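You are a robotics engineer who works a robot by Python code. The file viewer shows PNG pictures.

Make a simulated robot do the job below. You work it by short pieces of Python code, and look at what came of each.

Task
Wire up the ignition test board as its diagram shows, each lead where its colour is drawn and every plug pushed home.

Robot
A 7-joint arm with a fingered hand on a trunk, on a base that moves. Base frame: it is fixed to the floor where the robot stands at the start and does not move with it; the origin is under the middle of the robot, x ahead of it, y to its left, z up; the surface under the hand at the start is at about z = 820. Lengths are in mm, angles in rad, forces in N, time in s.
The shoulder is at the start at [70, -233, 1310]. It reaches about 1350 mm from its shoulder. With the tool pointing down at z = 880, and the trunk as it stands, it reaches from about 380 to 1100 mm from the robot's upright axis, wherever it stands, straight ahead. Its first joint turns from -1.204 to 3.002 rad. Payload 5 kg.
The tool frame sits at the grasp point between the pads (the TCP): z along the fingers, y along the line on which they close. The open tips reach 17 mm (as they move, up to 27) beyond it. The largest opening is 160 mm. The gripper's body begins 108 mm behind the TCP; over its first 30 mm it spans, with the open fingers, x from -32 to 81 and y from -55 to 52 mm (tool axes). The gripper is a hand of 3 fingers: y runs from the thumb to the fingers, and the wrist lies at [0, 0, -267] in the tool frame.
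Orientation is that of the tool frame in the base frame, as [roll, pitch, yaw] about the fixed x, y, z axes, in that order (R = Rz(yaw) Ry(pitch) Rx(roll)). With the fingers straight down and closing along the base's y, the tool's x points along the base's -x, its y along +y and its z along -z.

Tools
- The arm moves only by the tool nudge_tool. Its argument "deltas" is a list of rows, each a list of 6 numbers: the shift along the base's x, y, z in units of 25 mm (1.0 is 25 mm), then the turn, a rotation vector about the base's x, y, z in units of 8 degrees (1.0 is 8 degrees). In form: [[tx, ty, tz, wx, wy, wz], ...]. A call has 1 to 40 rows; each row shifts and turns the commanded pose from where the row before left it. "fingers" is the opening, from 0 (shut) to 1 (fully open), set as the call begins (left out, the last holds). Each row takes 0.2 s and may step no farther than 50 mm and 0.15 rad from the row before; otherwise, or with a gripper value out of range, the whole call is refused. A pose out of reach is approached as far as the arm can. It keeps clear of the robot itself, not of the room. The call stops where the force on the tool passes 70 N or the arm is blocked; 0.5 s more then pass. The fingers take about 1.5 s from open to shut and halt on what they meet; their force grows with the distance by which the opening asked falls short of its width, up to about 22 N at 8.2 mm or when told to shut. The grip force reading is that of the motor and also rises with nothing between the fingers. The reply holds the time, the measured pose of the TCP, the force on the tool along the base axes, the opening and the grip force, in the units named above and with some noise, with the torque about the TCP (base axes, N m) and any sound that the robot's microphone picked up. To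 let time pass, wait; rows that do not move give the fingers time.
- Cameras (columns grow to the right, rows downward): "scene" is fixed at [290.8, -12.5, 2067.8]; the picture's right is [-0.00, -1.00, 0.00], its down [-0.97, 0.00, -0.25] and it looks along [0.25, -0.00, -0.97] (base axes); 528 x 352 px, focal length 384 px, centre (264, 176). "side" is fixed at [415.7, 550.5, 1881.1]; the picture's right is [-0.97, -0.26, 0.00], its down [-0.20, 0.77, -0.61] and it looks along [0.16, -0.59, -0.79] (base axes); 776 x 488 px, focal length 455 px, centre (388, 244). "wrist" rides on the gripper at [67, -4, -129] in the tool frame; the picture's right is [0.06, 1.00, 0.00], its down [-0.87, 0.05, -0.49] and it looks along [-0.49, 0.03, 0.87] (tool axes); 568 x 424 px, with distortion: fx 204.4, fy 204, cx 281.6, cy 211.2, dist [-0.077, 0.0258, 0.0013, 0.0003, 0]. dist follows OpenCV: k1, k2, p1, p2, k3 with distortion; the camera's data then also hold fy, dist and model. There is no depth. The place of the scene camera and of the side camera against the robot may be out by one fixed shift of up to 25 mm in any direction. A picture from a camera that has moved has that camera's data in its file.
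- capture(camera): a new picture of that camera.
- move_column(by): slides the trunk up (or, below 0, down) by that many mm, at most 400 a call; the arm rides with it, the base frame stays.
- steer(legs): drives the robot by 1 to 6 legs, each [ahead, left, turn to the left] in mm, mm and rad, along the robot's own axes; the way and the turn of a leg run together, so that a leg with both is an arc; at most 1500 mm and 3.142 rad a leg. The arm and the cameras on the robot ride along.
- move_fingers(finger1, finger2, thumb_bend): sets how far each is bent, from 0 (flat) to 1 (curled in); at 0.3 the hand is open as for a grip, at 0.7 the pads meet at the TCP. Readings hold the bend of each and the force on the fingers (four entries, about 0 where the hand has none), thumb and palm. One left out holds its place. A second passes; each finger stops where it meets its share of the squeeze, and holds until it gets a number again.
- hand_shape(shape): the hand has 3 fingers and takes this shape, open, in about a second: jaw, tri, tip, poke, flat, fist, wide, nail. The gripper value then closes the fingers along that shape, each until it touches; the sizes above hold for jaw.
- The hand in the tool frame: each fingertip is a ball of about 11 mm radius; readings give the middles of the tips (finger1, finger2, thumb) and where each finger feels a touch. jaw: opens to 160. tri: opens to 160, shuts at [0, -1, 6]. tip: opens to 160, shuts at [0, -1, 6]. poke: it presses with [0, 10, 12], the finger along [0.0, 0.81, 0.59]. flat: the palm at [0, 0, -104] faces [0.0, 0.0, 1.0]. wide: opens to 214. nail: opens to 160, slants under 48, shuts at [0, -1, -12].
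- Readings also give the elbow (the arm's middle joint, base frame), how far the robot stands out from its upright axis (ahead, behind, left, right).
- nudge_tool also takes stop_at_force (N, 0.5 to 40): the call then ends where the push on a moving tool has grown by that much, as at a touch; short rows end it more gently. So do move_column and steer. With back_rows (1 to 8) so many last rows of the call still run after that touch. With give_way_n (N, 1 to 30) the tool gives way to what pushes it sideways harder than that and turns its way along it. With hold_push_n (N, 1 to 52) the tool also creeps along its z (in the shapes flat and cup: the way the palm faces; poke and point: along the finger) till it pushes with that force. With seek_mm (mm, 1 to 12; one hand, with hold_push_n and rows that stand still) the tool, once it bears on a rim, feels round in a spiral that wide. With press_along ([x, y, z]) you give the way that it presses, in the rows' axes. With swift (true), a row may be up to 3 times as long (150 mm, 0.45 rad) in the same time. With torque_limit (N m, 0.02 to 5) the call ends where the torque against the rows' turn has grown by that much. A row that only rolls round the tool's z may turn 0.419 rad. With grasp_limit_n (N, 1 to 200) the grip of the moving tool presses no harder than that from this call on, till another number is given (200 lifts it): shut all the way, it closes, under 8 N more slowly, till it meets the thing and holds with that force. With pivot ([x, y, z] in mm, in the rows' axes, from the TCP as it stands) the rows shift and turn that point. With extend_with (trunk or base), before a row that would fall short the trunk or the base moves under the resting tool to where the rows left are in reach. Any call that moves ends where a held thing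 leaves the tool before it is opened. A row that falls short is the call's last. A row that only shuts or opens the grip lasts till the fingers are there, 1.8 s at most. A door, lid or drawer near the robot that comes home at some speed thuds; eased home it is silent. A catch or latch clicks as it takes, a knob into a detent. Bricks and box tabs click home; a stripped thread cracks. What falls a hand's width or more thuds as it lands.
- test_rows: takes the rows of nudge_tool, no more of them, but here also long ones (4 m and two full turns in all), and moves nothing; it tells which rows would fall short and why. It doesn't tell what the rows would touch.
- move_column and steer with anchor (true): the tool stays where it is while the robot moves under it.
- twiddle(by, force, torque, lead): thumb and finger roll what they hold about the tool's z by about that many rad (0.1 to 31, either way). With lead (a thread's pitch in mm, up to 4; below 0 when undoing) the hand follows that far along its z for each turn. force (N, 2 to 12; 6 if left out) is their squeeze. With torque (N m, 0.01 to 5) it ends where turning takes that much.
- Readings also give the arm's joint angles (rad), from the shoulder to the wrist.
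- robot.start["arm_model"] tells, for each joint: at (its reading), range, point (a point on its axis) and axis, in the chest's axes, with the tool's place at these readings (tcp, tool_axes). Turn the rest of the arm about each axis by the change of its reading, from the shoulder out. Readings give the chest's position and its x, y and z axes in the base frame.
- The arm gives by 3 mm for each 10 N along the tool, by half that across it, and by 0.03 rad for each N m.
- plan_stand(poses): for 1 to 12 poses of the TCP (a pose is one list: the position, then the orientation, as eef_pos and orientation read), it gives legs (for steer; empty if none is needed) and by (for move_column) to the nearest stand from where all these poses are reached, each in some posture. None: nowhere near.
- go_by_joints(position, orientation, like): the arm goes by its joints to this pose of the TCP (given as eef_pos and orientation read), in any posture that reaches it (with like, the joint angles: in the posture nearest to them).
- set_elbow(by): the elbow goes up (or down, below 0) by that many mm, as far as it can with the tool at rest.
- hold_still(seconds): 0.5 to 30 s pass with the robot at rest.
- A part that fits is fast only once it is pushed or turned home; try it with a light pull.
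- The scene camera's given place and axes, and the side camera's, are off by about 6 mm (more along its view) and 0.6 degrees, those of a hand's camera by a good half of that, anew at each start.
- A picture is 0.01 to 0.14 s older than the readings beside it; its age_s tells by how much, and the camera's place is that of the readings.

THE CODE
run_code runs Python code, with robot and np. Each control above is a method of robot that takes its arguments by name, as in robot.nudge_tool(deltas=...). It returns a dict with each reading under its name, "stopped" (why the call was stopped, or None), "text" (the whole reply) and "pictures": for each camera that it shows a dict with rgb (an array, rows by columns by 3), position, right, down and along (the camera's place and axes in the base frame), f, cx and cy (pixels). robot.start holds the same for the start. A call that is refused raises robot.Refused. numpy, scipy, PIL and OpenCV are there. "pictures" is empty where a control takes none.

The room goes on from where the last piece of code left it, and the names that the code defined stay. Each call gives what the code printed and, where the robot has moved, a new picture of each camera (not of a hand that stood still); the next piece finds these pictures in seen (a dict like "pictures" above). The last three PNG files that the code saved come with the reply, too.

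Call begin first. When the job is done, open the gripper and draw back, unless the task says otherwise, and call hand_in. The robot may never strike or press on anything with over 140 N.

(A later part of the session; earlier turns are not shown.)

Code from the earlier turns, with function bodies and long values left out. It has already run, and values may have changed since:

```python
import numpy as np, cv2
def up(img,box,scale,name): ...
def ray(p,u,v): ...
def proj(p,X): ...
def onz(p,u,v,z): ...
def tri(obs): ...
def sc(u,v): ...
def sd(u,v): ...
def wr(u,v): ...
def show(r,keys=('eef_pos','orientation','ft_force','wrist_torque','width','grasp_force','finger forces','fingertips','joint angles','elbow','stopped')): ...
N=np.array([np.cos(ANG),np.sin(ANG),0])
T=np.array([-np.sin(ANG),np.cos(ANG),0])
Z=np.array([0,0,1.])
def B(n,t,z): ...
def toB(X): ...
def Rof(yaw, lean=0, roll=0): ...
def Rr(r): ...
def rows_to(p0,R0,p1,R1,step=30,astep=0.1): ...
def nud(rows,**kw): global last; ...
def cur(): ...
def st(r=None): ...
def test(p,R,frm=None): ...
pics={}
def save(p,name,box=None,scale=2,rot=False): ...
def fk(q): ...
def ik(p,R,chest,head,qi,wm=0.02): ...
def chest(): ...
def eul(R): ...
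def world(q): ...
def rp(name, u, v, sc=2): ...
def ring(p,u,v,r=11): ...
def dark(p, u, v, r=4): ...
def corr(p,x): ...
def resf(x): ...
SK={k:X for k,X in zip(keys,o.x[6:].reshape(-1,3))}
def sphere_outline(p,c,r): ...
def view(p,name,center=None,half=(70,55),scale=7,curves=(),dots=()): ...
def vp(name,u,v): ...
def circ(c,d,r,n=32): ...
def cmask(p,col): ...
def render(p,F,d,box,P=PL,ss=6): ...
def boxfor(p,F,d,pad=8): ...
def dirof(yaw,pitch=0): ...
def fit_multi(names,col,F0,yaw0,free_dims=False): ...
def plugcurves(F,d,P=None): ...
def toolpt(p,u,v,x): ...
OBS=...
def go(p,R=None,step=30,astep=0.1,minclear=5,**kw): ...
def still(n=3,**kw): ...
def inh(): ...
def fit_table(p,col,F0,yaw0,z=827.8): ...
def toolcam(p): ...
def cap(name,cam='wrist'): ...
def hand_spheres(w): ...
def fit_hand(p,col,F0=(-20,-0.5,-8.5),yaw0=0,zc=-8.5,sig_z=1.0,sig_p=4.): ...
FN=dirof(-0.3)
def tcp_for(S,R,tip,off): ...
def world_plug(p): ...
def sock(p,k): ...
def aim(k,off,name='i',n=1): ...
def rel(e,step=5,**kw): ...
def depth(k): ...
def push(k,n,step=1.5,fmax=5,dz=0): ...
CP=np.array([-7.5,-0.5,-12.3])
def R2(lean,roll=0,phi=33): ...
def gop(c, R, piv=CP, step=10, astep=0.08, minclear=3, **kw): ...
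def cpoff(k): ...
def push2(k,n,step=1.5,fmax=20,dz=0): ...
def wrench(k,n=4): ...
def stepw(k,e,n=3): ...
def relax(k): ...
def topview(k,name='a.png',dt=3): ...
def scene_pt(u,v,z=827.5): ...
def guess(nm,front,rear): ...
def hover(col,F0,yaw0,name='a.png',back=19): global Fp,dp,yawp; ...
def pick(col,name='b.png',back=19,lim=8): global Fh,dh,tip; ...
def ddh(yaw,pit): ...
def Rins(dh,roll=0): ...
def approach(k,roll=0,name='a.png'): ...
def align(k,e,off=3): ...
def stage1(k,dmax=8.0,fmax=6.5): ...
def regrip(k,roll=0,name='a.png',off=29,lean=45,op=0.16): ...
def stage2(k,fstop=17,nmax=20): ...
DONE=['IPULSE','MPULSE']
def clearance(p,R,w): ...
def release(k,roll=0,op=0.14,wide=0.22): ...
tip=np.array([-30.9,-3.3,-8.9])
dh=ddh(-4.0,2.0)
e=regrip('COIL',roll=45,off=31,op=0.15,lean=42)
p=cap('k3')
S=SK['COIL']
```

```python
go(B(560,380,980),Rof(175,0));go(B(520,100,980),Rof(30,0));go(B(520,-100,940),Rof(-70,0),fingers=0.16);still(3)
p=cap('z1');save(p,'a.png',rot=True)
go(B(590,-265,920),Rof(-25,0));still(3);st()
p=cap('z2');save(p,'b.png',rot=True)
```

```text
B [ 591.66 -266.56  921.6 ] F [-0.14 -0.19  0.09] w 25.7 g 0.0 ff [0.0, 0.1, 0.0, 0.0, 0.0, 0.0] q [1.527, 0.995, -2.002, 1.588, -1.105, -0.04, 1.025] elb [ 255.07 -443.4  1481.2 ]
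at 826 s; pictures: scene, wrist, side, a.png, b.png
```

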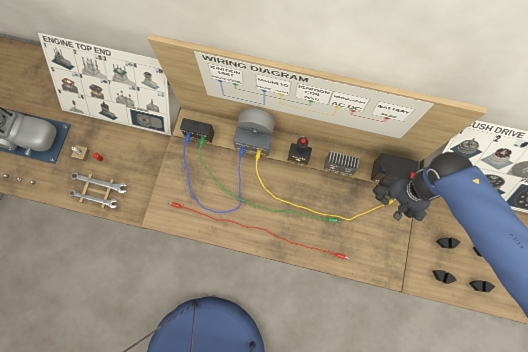

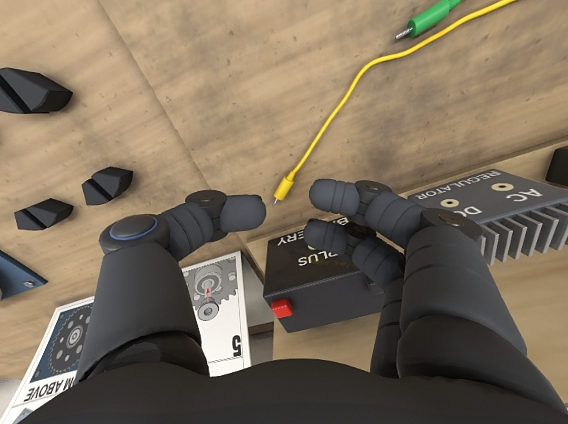

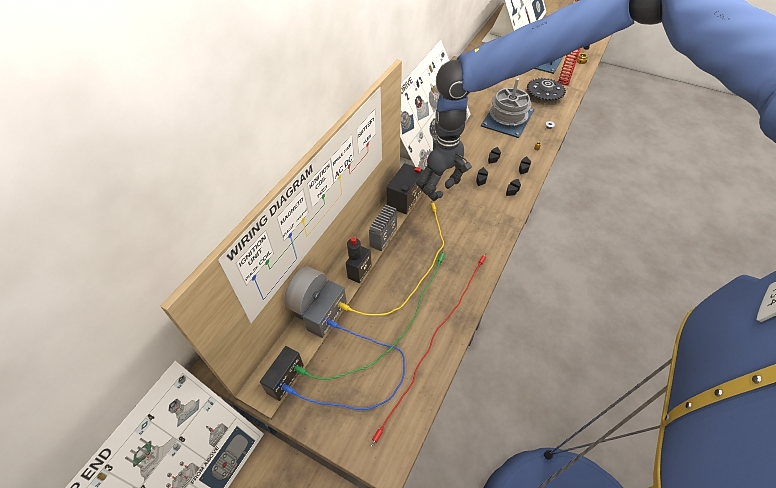

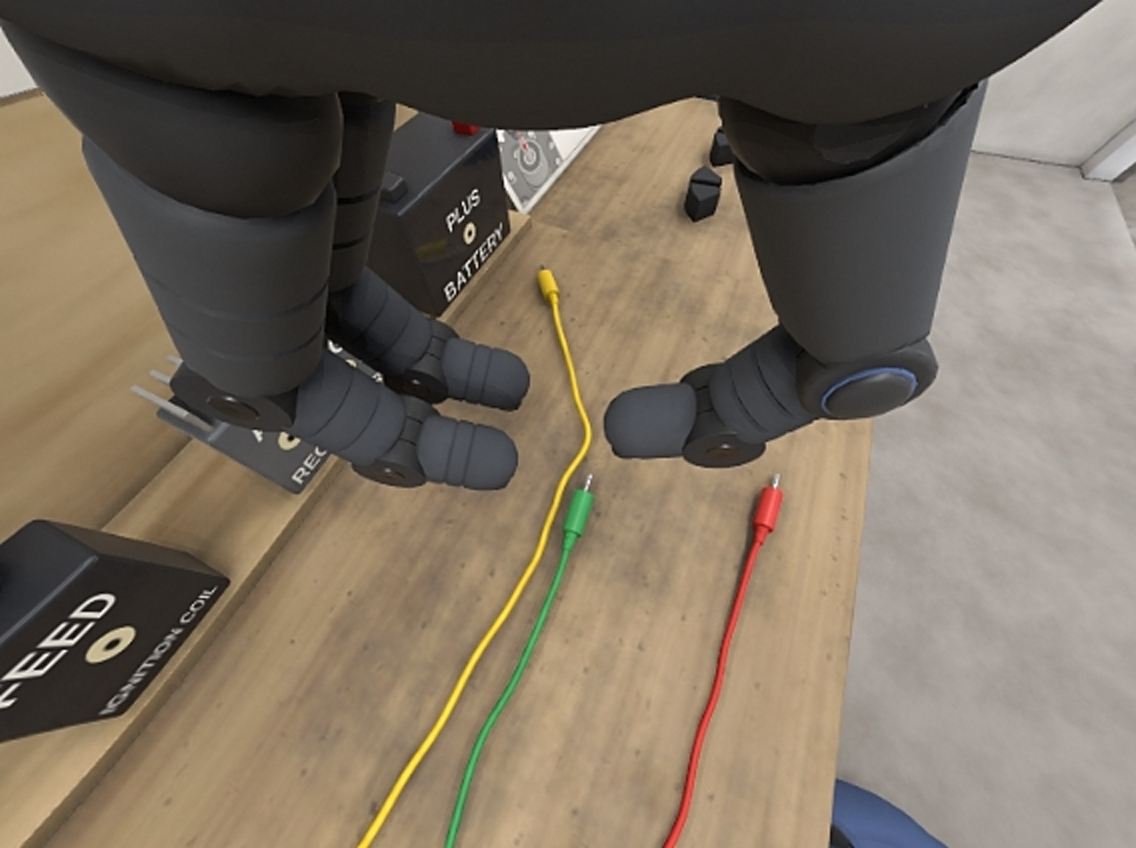

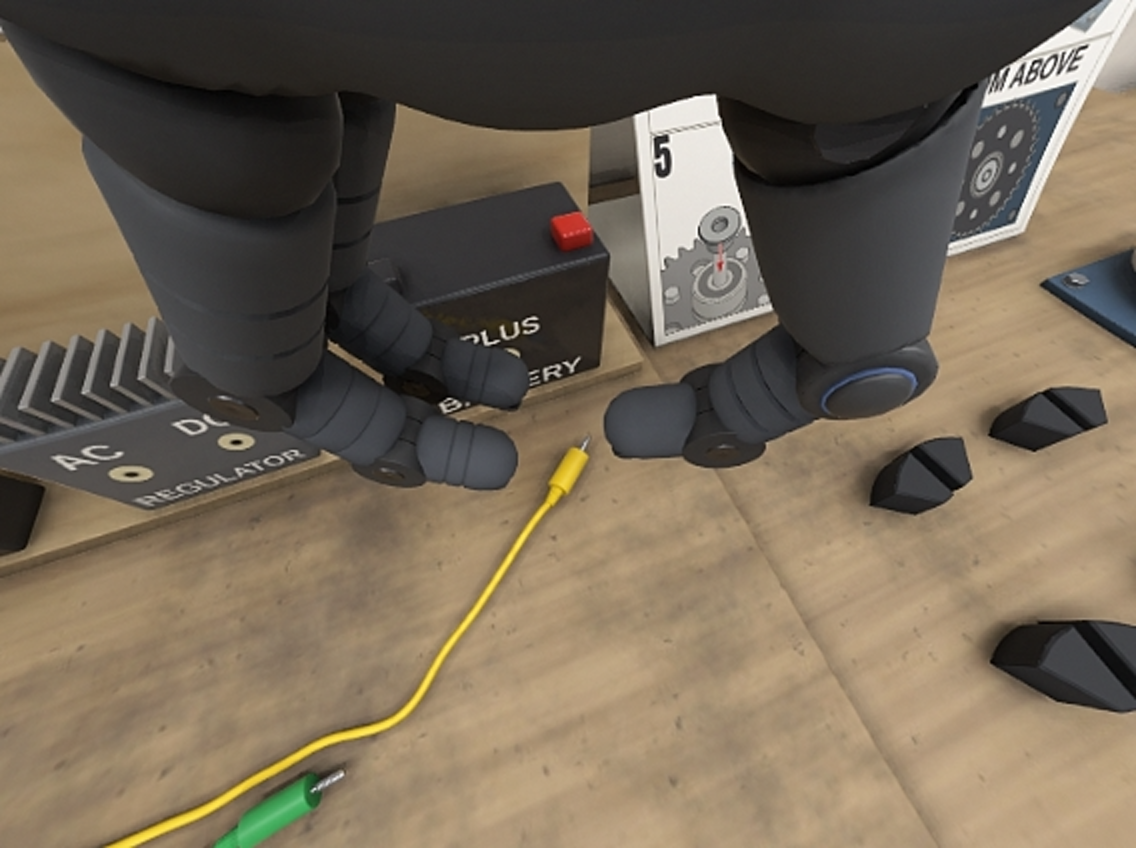

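```python
F0,y0=guess('z2',(578,452),(559,487))
Fp,yawp=fit_table(pics['z2'],'yellow',F0,y0);dp=dirof(yawp);print(toB(Fp),yawp)
for yw in(-50,-40,-30,-25,-20,-10):
    tg=Fp-17*dp;tg[2]=819.5
    print(yw,toB(tg),[clearance(tg+dz*Z,Rof(yw),w) for w in(22,30) for dz in(0,60)])
```

```text
[ 624.32 -287.25  827.8 ] -52.619623064343244
-50 [ 613.99 -273.74  819.5 ] [(-16.0, (6, 7)), (-15.5, (6, 7)), (-16.0, (6, 7)), (-15.5, (6, 7))]
-40 [ 613.99 -273.74  819.5 ] [(-12.6, (6, 7)), (-12.5, (6, 7)), (-15.1, (6, 7)), (-15.0, (6, 7))]
-30 [ 613.99 -273.74  819.5 ] [(-4.5, (6, 7)), (-4.5, (6, 7)), (-6.5, (6, 7)), (-6.5, (6, 7))]
-25 [ 613.99 -273.74  819.5 ] [(-0.7, (7, 6)), (0.1, (6, 7)), (-2.2, (7, 6)), (-1.6, (6, 7))]
-20 [ 613.99 -273.74  819.5 ] [(2.5, (7, 6)), (5.0, (6, 7)), (1.2, (7, 6)), (3.6, (6, 7))]
-10 [ 613.99 -273.74  819.5 ] [(9.5, (7, 6)), (15.6, (6, 7)), (8.8, (7, 6)), (14.9, (6, 7))]
at 826 s; pictures: none, as the robot has not moved
```

```python
yw=-15;lf=np.cross(Z,dirof(yw))
tg=Fp-17*dp+2*lf;tg[2]=900
print(clearance(np.r_[tg[:2],819.5],Rof(yw),34))
go(tg,Rof(yw),fingers=0.21,minclear=2);tg[2]=846;go(tg,Rof(yw),step=12,stop_at_force=4,minclear=2);still(2);st()
p=cap('z3');Fp,yawp=fit_table(p,'yellow',Fp,yawp);dp=dirof(yawp);print(toB(Fp),yawp)
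tg=Fp-17*dp+2*lf;tg[2]=830
go(tg,Rof(yw),step=6,stop_at_force=4,minclear=2);still(2);st()
p=cap('z4');view(p,'a.png',center=(288,205),curves=plugcurves(Fp,dp)+[circ(p['tcp']+p['R']@np.array(t)+[0,0,-11],Z,11) for t in p['tips']])
```

```text
(3.9, (7, 6))
B [ 615.01 -272.8   844.8 ] F [-0.24  0.16 -0.08] w 31.4 g 0.0 ff [0.0, 0.0, 0.0, 0.0, 0.0, 0.0] q [1.428, 0.918, -2.03, 1.436, -0.988, -0.021, 0.791] elb [ 284.74 -417.34 1442.8 ]
[ 625.75 -286.98  827.8 ] -51.9420870343934
B [ 614.92 -271.18  830.6 ] F [-0.16  0.11  0.02] w 31.4 g 0.1 ff [0.0, 0.1, 0.1, 0.1, 0.0, 0.0] q [1.405, 0.908, -2.028, 1.417, -0.972, -0.023, 0.785] elb [ 288.9  -415.81 1436.4 ]
at 832 s; pictures: scene, wrist, side, a.png
```

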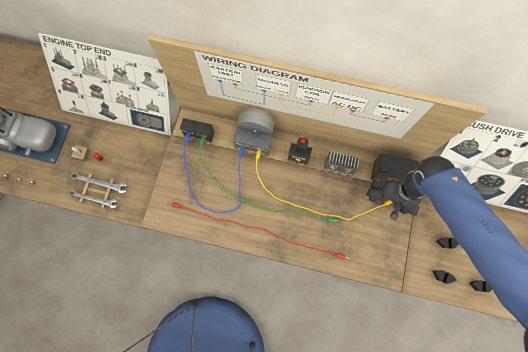

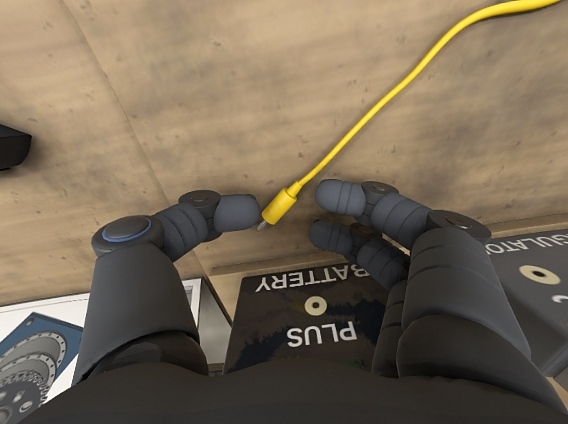

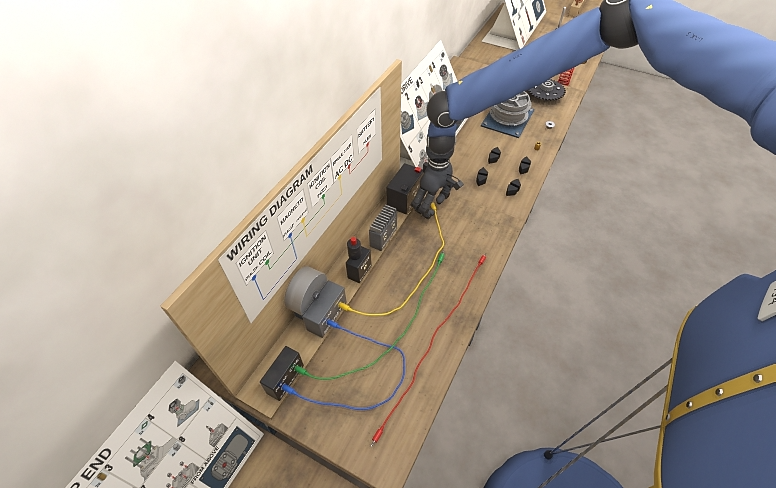

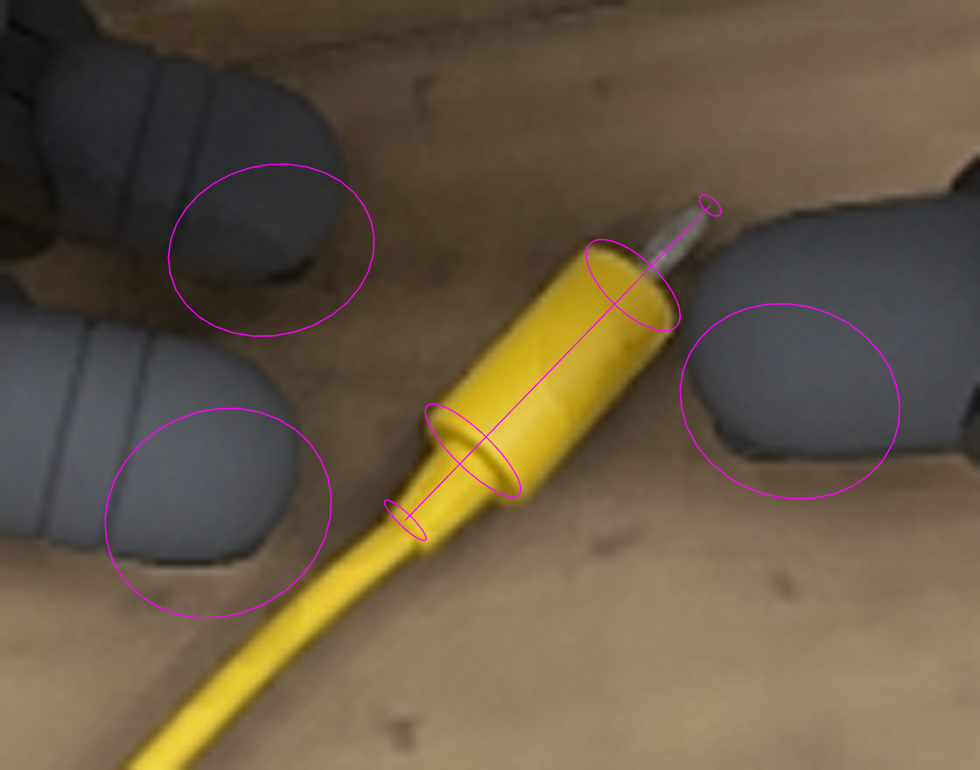

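```python
rel(-1.0*dirof(yw))
r=nud([[0,0,-1.5/25,0,0,0]]*11,stop_at_force=3);st()
still(4,fingers=0.13);still(6,fingers=0.0,grasp_limit_n=6,hold_push_n=2);inh()
p=cap('z5');view(p,'a.png',center=(288,205))
```

```text
STOPPED: stopped in row 11: the force on the tool changed by as much as was asked; the commanded pose now lies on the row's line, as far along as the tool got
B [ 614.55 -268.8   819.5 ] F [-0.17  0.27  0.1 ] w 31.7 g 0.0 ff [0.0, 0.0, 0.0, 0.0, 0.5, 0.0] q [1.388, 0.901, -2.023, 1.403, -0.96, -0.026, 0.78] elb [ 291.3  -411.31 1431.  ]
{'width': 6.1, 'grasp_force': 6.0, 'finger forces': [2.9, 2.5, 0.0, 0.0, 5.8, 0.0], 'fingertips': [[14.7, 9.8, -11.7], [-15.3, 12.0, -12.5], [-0.6, -16.8, -12.6]], 'touch': [[12.1, 4.7, -7.5], [-14.8, 4.6, -9.3], [0.5, -7.4, -10.1]], 'ft_force': [-0.1, 0.6, 2.9]}
at 839 s; pictures: scene, wrist, side, a.png
```

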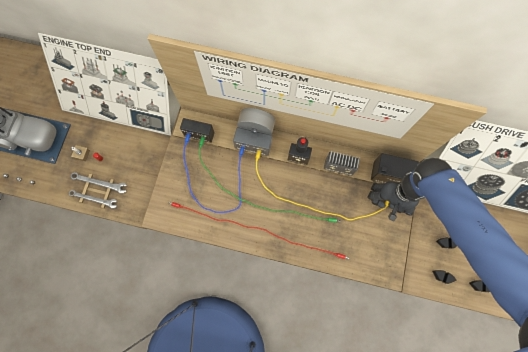

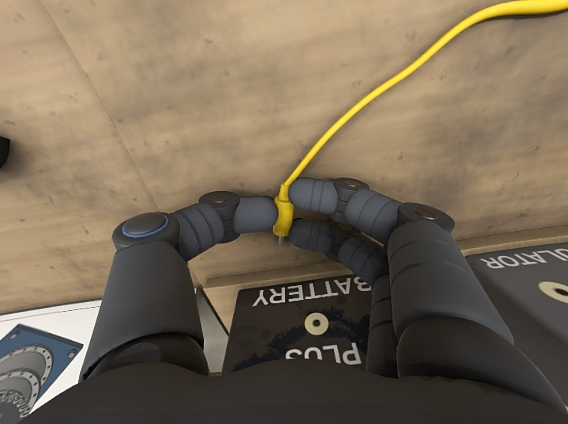

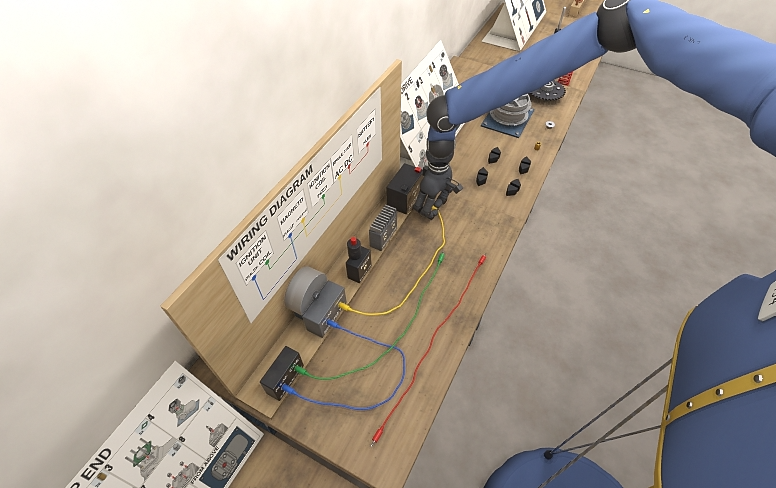

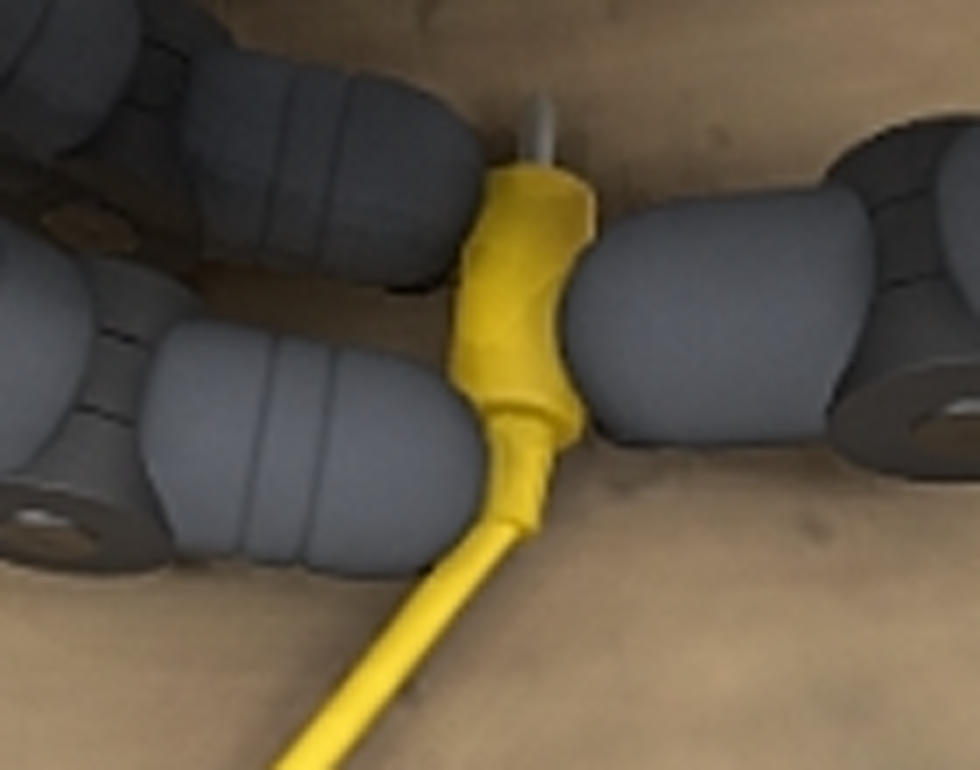

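```python
nud([[0,0,5/25,0,0,0]]*4);still(4,fingers=0,grasp_limit_n=10);inh()
go(B(585,-295,850),Rof(-45),step=8,astep=0.06,stop_at_force=3)
go(B(578,-335,850),Rof(-88),step=6,astep=0.06,stop_at_force=2.5,minclear=3);still(3);st();inh()
pS=cap('sc2','scene');save(pS,'b.png',box=(160,120,440,290),scale=4)
```

```text
{'width': 4.8, 'grasp_force': 9.9, 'finger forces': [3.1, 3.9, 0.0, 0.0, 7.9, 0.1], 'fingertips': [[14.7, 9.8, -11.7], [-15.3, 12.0, -12.5], [0.1, -16.4, -14.7]], 'touch': [[11.8, 3.1, -8.6], [-15.3, 4.6, -8.0], [0.9, -6.8, -9.9]], 'ft_force': [-0.3, -0.6, 0.8]}
B [ 579.08 -335.29  852.1 ] F [0.04 0.47 0.19] w 4.8 g 10.1 ff [3.6, 3.9, 0.0, 0.0, 7.7, 0.0] q [1.297, 1.044, -1.81, 1.443, -1.08, -0.08, 1.925] elb [ 225.71 -458.08 1423.1 ]
{'width': 4.8, 'grasp_force': 10.1, 'finger forces': [3.6, 3.9, 0.0, 0.0, 7.7, 0.0], 'fingertips': [[14.7, 9.8, -11.7], [-15.3, 12.0, -12.5], [0.1, -16.4, -14.7]], 'touch': [[13.4, 2.7, -9.9], [-15.7, 5.1, -9.2], [-0.3, -6.9, -10.2]], 'ft_force': [0.0, 0.3, 0.3]}
at 847 s; pictures: scene, wrist, side, b.png
```

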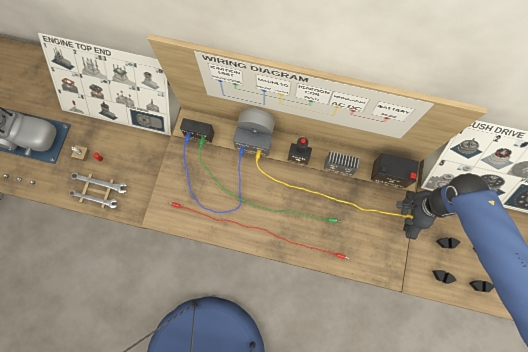

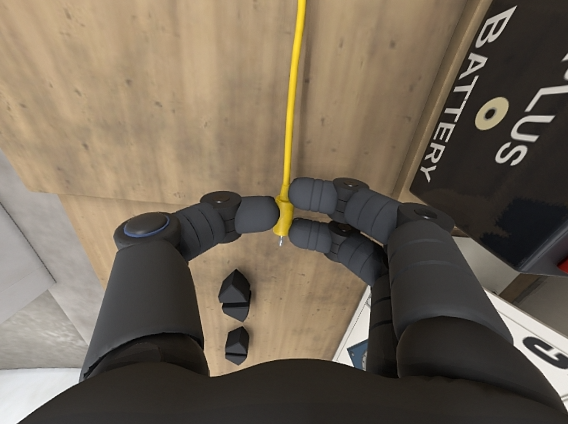

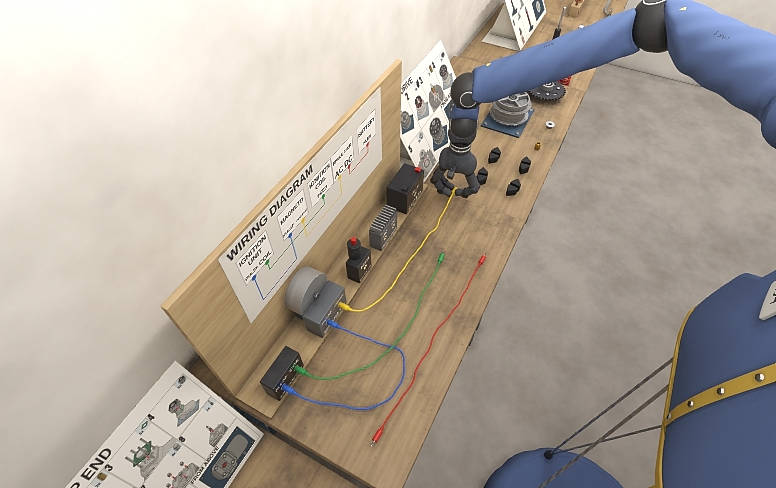

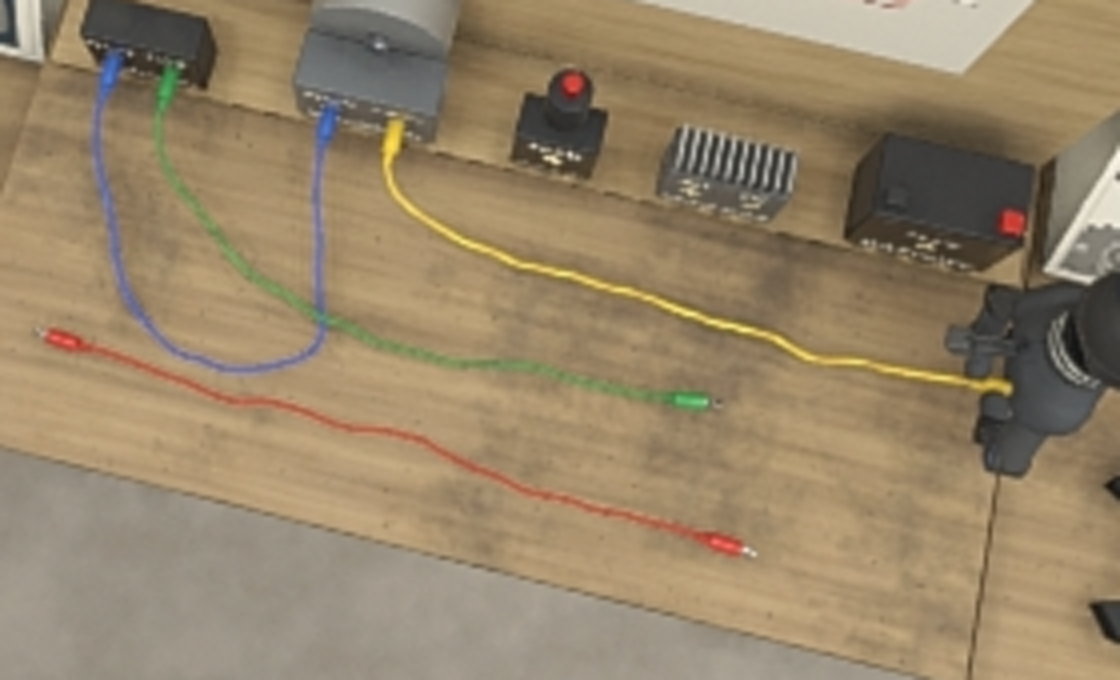

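```python
go(B(565,-320,829),Rof(-92),step=6,stop_at_force=4);st()
nud([[0,0,-1.5/25,0,0,0]]*9,stop_at_force=3);st();rel(1.0*Z)
still(6,fingers=0.16)
rel(70*Z,step=12);st()
go(B(512,-95,915),Rof(-80));still(3)
p=cap('gr2');save(p,'a.png',rot=True);st()
```

```text
B [ 564.04 -319.19  828.8 ] F [ 0.25  0.68 -0.1 ] w 4.8 g 10.0 ff [3.5, 3.8, 0.0, 0.0, 7.6, 0.1] q [1.279, 1.04, -1.836, 1.478, -1.04, -0.108, 2.03] elb [ 221.03 -457.47 1415.3 ]
STOPPED: stopped in row 9: the force on the tool changed by as much as was asked; the commanded pose now lies on the row's line, as far along as the tool got
B [ 564.59 -320.6   819.6 ] F [0.73 0.38 0.5 ] w 5.3 g 9.9 ff [3.9, 4.4, 0.1, 0.0, 8.7, 0.0] q [1.265, 1.033, -1.834, 1.463, -1.028, -0.108, 2.023] elb [ 226.97 -453.96 1406.3 ]
B [ 563.24 -319.7   889.4 ] F [-0.63  0.05 -0.3 ] w 25.0 g 0.0 ff [0.0, 0.0, 0.0, 0.0, 0.0, 0.0] q [1.333, 1.089, -1.785, 1.557, -1.14, -0.112, 2.054] elb [ 205.68 -470.06 1435.1 ]
B [513.3  -97.09 916.  ] F [-0.12 -0.08 -0.44] w 25.0 g 0.0 ff [0.1, 0.1, 0.0, 0.0, 0.0, 0.1] q [1.356, 0.925, -1.798, 1.873, -1.227, -0.246, 2.307] elb [ 281.69 -417.46 1427.4 ]
at 858 s; pictures: scene, wrist, side, a.png
```

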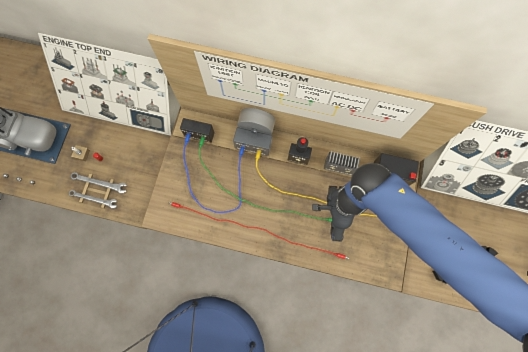

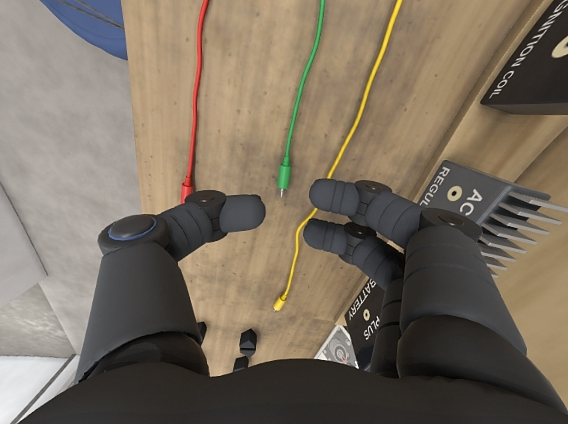

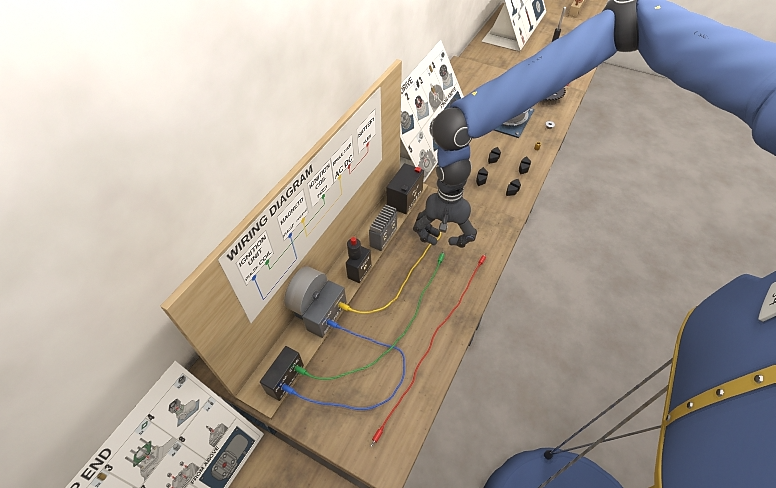

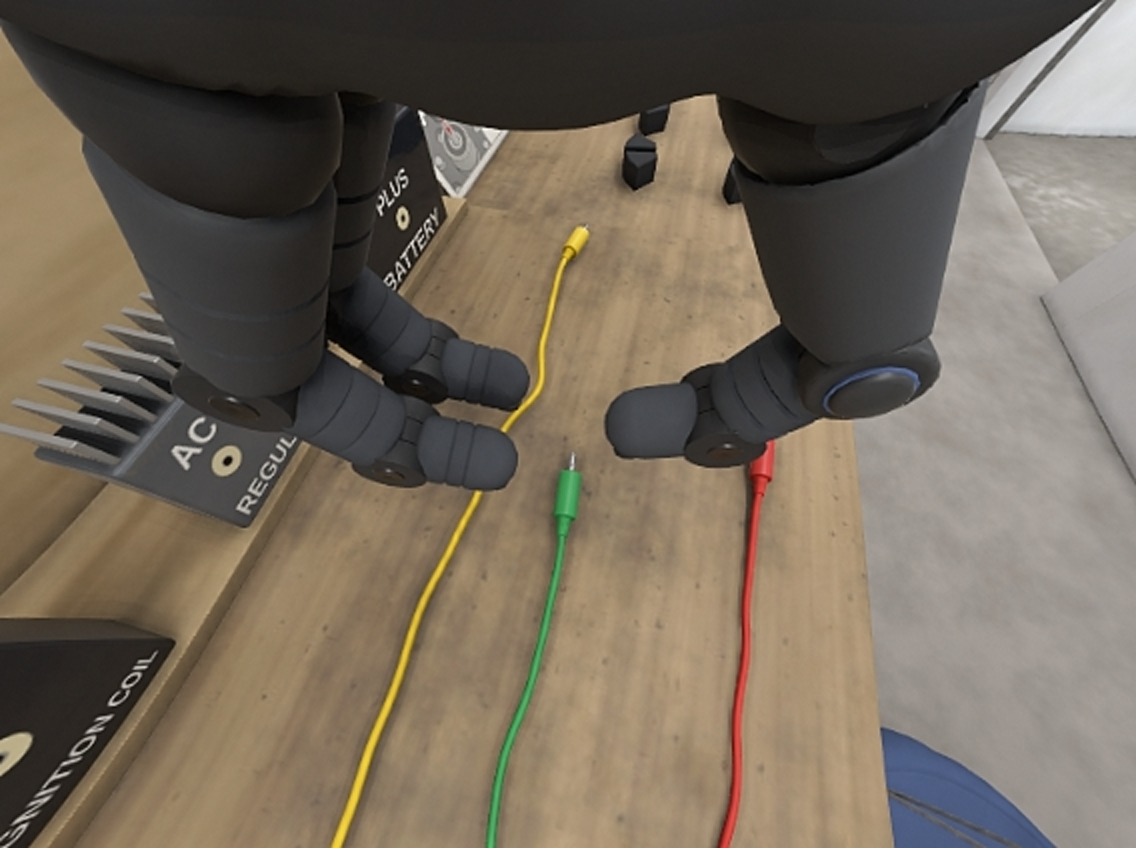

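```python
F0,y0=guess('gr2',(570,472),(566,516))
hover('green',F0,y0,back=20)
pick('green',lim=10,back=20,name='a.png')
pics['gh']=pics['h2']
go(B(530,-70,890),Rof(-60),step=12,astep=0.07,stop_at_force=5)
go(B(585,20,895),Rof(0),step=12,astep=0.07,stop_at_force=5)
R=Rins(dh,0);gop(SK['FEED']-30*FN,R,piv=tip,stop_at_force=5);still(2);st();inh()
p=cap('h3');view(toolcam(p),'b.png',center=(288,220),half=(45,35),scale=11,curves=plugcurves(tip-14*dh,dh))
```

```text
far [ 516.14 -120.44  827.8 ] -83.32000186471204
near [ 516.89 -119.79  827.8 ] -83.41640093964534
B [ 513.18 -100.42  844.9 ] F [-0.06  0.18 -0.25] w 25.0 g 0.1 ff [0.0, 0.1, 0.1, 0.0, 0.1, 0.0] q [1.272, 0.895, -1.82, 1.784, -1.133, -0.284, 2.297] elb [ 284.83 -406.3  1391.2 ]
B [514.04 -99.28 827.6 ] F [-0.94  0.9  -0.2 ] w 25.0 g 0.0 ff [0.1, 0.0, 0.1, 0.1, 0.0, 0.1] q [1.25, 0.885, -1.822, 1.758, -1.112, -0.293, 2.279] elb [ 284.81 -404.97 1382.  ]
STOPPED: stopped in row 9: the force on the tool changed by as much as was asked; the commanded pose now lies on the row's line, as far along as the tool got
B [ 514.23 -100.06  818.9 ] F [-0.39 -0.09 -0.1 ] w 25.6 g 0.1 ff [0.3, 0.0, 0.0, 0.0, 0.0, 0.0] q [1.237, 0.88, -1.82, 1.745, -1.101, -0.297, 2.271] elb [ 285.12 -402.42 1376.3 ]
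{'width': 5.4, 'grasp_force': 6.1, 'finger forces': [3.2, 4.3, 0.0, 0.1, 6.3, 0.0], 'fingertips': [[15.0, 11.2, -12.4], [-14.6, 11.5, -12.2], [-0.1, -16.1, -14.3]], 'touch': [[15.9, 4.9, -6.9], [-14.6, 5.4, -8.2], [-0.6, -7.4, -9.8]], 'ft_force': [0.7, 0.8, 4.2]}
{'width': 4.7, 'grasp_force': 10.6, 'finger forces': [3.0, 4.5, 0.0, 0.0, 8.3, 0.0], 'fingertips': [[15.0, 11.2, -12.4], [-15.5, 11.7, -12.6], [0.0, -16.5, -13.5]], 'touch': [[15.5, 3.0, -8.8], [-15.2, 4.3, -9.0], [-1.5, -7.1, -9.7]], 'ft_force': [0.8, -0.6, -0.7]}
[-20.58  -1.79  -8.36] (np.float64(-3.2), np.float64(-0.2)) tip [-34.56  -2.57  -8.3 ]
B [610.78  48.13 863.4 ] F [-0.14 -0.17 -0.28] w 4.7 g 10.1 ff [2.9, 4.4, 0.0, 0.0, 8.3, 0.1] q [1.395, 0.592, -1.92, 1.606, -1.119, -0.171, 0.946] elb [ 400.69 -277.8  1414.5 ]
{'width': 4.7, 'grasp_force': 10.1, 'finger forces': [2.9, 4.4, 0.0, 0.0, 8.3, 0.1], 'fingertips': [[15.0, 11.2, -12.4], [-15.5, 11.7, -12.6], [0.0, -16.5, -13.5]], 'touch': [[14.7, 2.7, -7.9], [-15.0, 4.0, -8.1], [-0.8, -6.9, -10.5]], 'ft_force': [-0.4, 0.3, -0.2]}
at 881 s; pictures: scene, wrist, side, a.png, b.png
```

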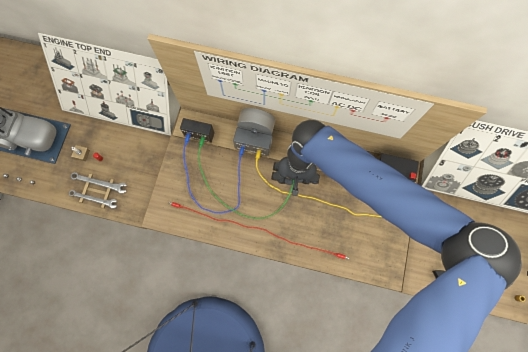

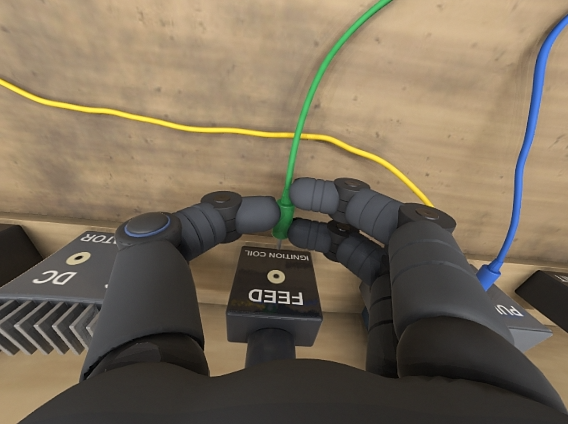

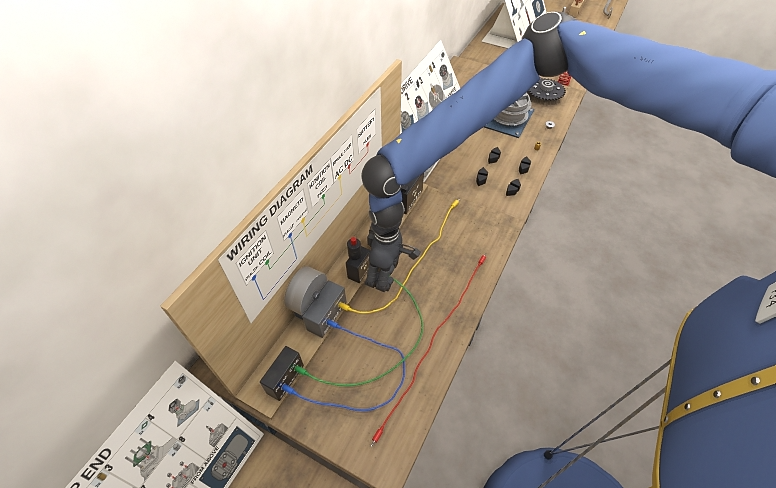

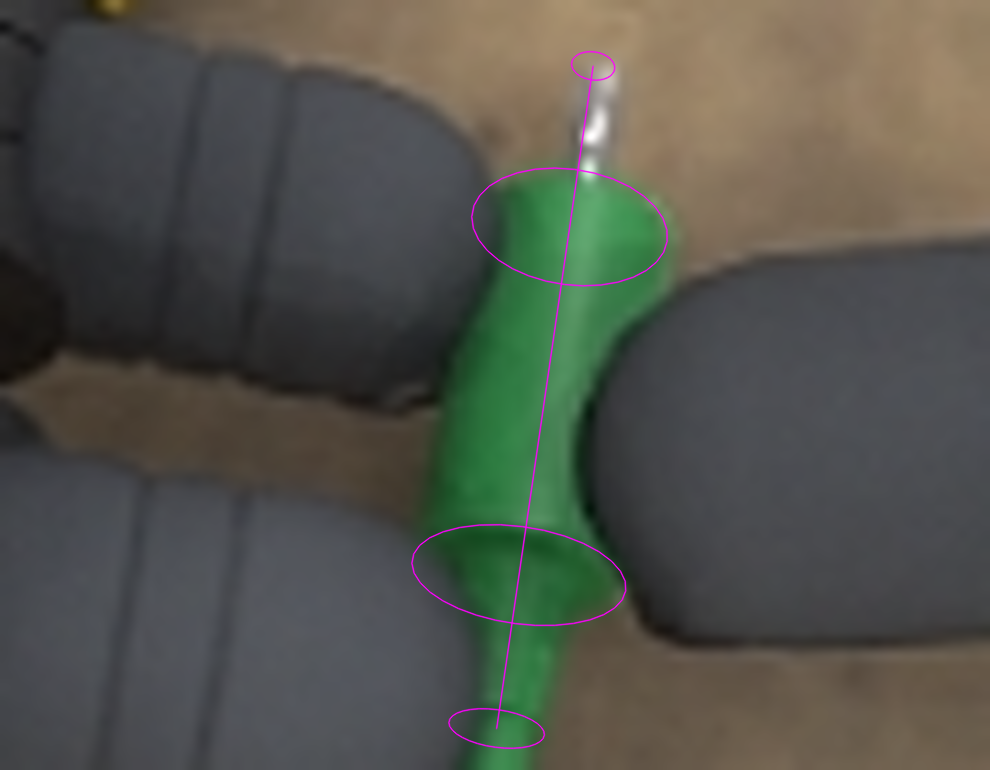

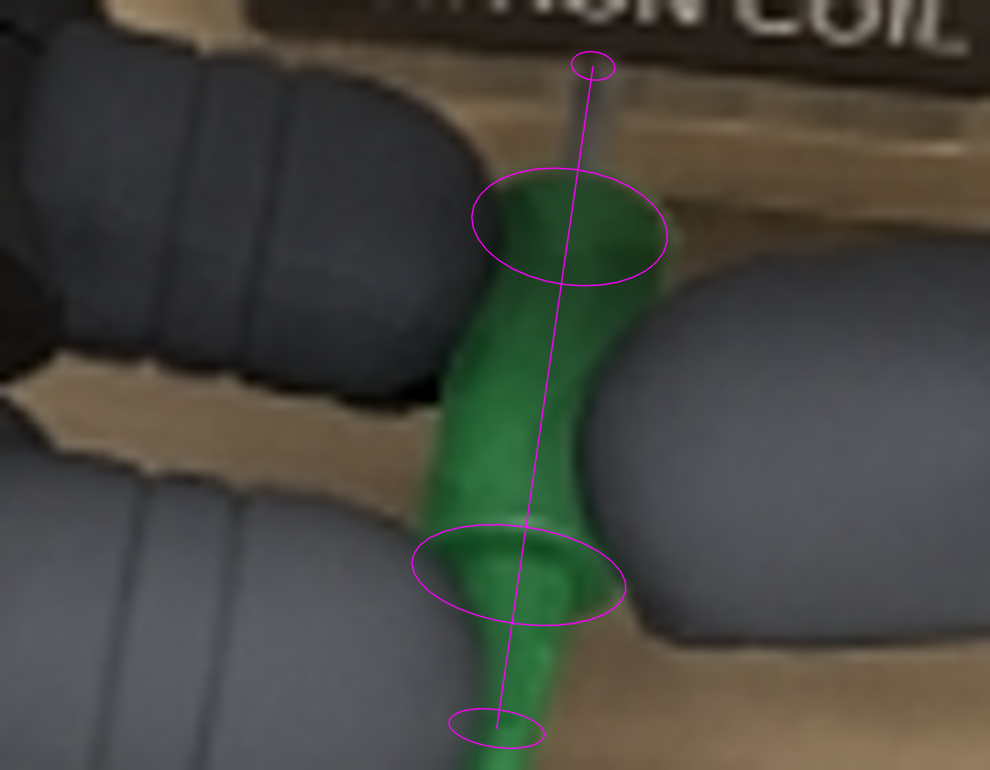

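```python
X,res=tri([rp('d3',540,162),rp('dia',715*.8,679*.8)]);print('cap top',toB(X),res)
X2,res=tri([rp('d3',540,207),rp('dia',714*.8,698*.8)]);print('tower top',toB(X2),res)
print(np.linalg.norm(onz(*rp('d3',504,207),X2[2])-onz(*rp('d3',577,209),X2[2])))
tip=np.array([-34.4,-2.8,-8.2]);dh=ddh(-3.4,1.5)
e=approach('FEED',0)
e=align('FEED',e)
stage1('FEED',dmax=7.5,fmax=6.5)
p=cap('m2');view(p,'b.png',center=(288,235),half=(45,35),scale=11,dots=[SK['FEED']])
```

```text
cap top [701.33  46.19 976.33] [0.5, 0.5]
tower top [705.32  46.45 957.75] [0.2, 0.2]
33.349603966585065
sock [674.55  46.9  872.09] 7.39 48 move [14.4   1.03  1.53]
sock [674.55  47.67 873.15] 7.33 44 move [ 0.01 -0.57  0.8 ]
B [635.38  49.39 865.2 ] F [-0.23  0.15 -0.19] w 4.7 g 10.3 ff [2.9, 4.4, 0.0, 0.1, 8.2, 0.0] q [1.4, 0.546, -1.913, 1.51, -1.154, -0.108, 0.906] elb [ 411.83 -257.18 1414.9 ]
sock [674.55  47.09 871.68] 7.39 43 move [ 1.86  0.57 -0.69]
sock [674.55  47.16 872.5 ] 7.33 44 move [-1.11  0.29  0.53]
sock [674.55  47.49 872.45] 7.37 43 move [ 0.44 -0.16 -0.14]
depth -2.9 F [ 0.2  -0.04 -0.06] M [-44.   7.   1.] [[15.1, 3.0, -7.9], [-15.0, 3.8, -9.1], [-1.1, -6.4, -9.7]]
depth -0.8 F [ 0.09  0.02 -0.18] M [ -7. -20. -21.] [[15.2, 2.8, -8.9], [-15.1, 3.8, -8.6], [-0.4, -7.3, -10.4]]
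depth 0.5 F [-0.32 -0.28 -0.04] M [13. 25. 32.] [[15.0, 2.8, -8.0], [-15.1, 4.1, -9.1], [-1.2, -6.3, -10.5]]
depth 1.4 F [ 0.11 -0.2  -0.38] M [ -7. -37.   7.] [[15.0, 3.5, -8.0], [-15.3, 4.6, -9.3], [-0.8, -7.2, -10.2]]
depth 4.3 F [-0.25  0.44 -0.85] M [-24. -13.  15.] [[15.0, 2.6, -8.8], [-15.5, 3.7, -8.0], [-0.3, -7.4, -10.1]]
depth 4.8 F [-1.41  0.56 -0.1 ] M [-7.  3. -6.] [[15.2, 3.1, -7.8], [-15.3, 4.3, -8.8], [0.9, -6.6, -10.4]]
depth 5.2 F [-2.25  0.28 -0.13] M [23.  4. -5.] [[15.2, 3.4, -10.1], [-14.7, 4.3, -9.6], [0.1, -7.4, -9.7]]
depth 4.9 F [-3.13  0.79  0.05] M [ 17.  14. -15.] [[15.6, 2.7, -7.8], [-15.6, 3.2, -9.4], [-0.2, -6.5, -9.7]]
depth 6.7 F [-3.18 -0.18 -0.13] M [-16.  33.  -8.] [[15.0, 1.5, -7.7], [-15.1, 3.5, -8.3], [-0.6, -5.9, -8.6]]
depth 8.5 F [-2.77 -0.63 -0.06] M [-4. 14.  6.] [[11.0, 3.6, -3.7], [-12.3, 4.3, -6.1], [-4.9, -7.6, -3.5]]
at 899 s; pictures: scene, wrist, side, a.png, b.png
```

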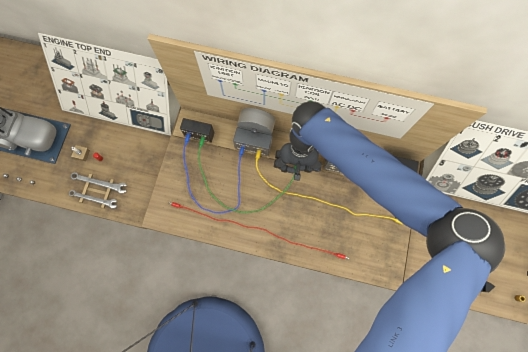

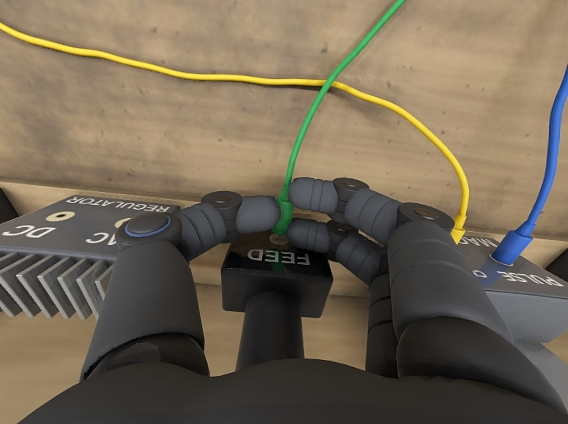

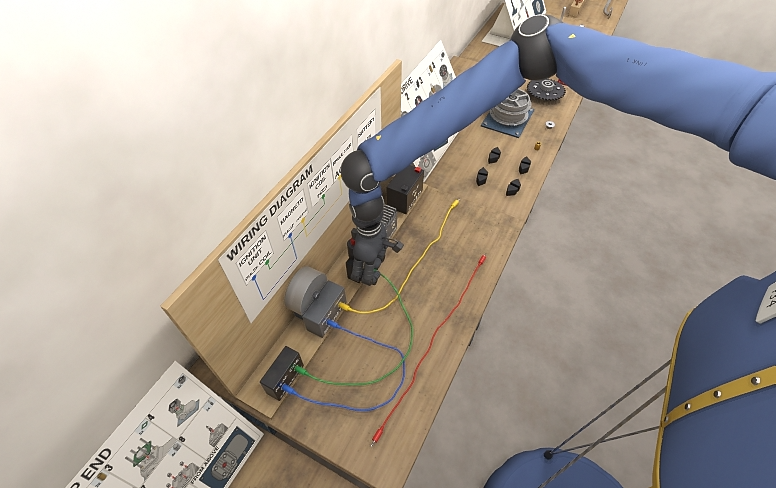

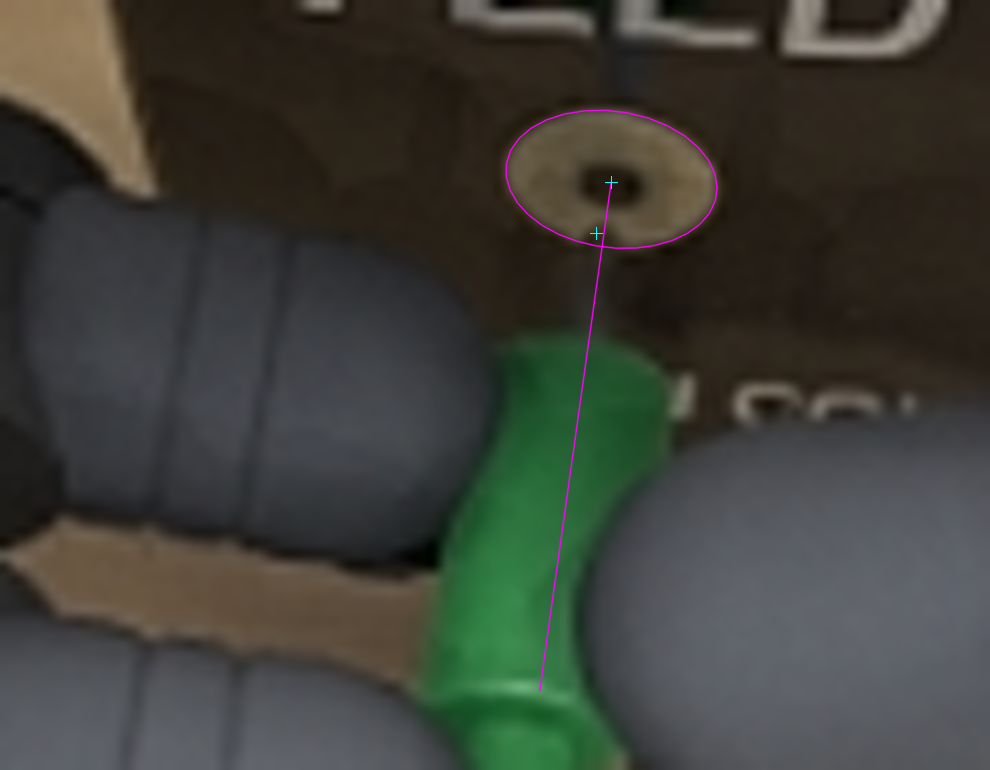

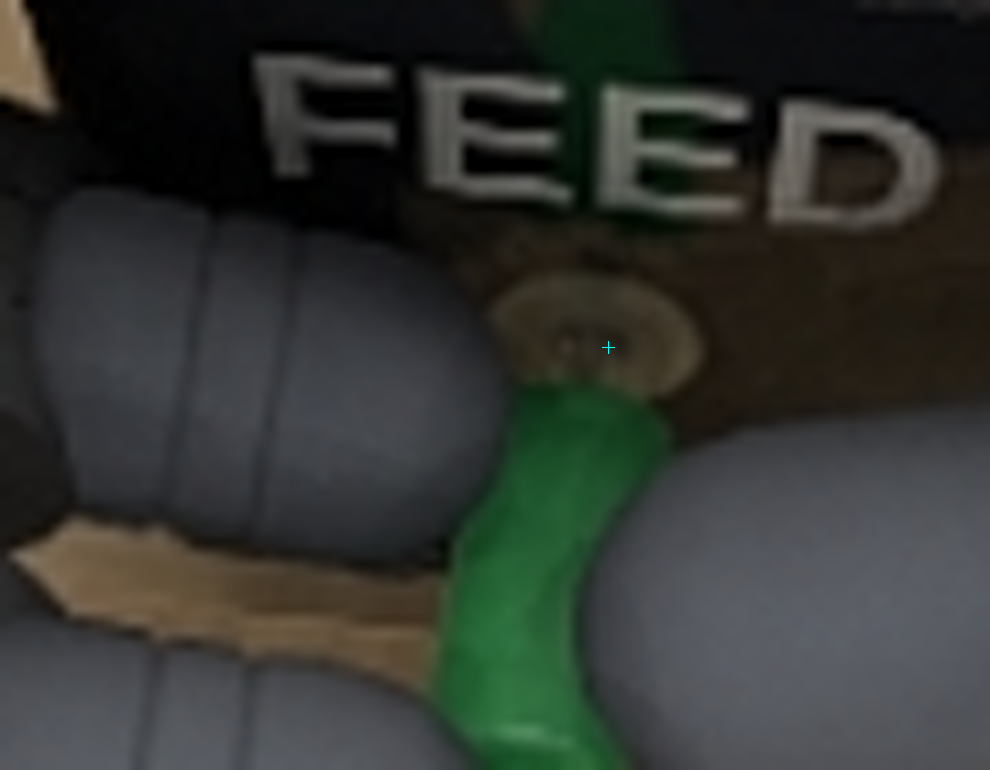

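```python
OBS[4]=(686,28,66,960);OBS.append((694,38,56,978))
e=regrip('FEED',roll=0,off=30.5,op=0.16,lean=45);print(toB(e))
view(pics['rg0'],'b.png',center=(288,225),half=(55,45),scale=9,curves=plugcurves(SK['FEED']-7.5*FN,FN))
```

```text
B [647.72  48.18 865.1 ] F [ 0.28 -0.    0.26] w 27.3 g 0.0 ff [0.1, 0.0, 0.0, 0.0, 0.0, 0.0] q [1.407, 0.532, -1.922, 1.477, -1.147, -0.089, 0.89] elb [ 418.03 -245.07 1415.5 ]
sock [0.   0.5  0.29] 7.49 30 cp [-30.91  -0.91   1.97]
B [647.37  42.02 859.9 ] F [-0.08  0.09  0.38] w 25.9 g 0.0 ff [0.0, 0.0, 0.0, 0.1, 0.1, 0.1] q [1.302, 0.724, -2.133, 1.873, -0.201, -1.018, 0.056] elb [ 344.12 -337.5  1374.  ]
[ 0.41  1.07 -1.97]
at 908 s; pictures: scene, wrist, side, a.png, b.png
```

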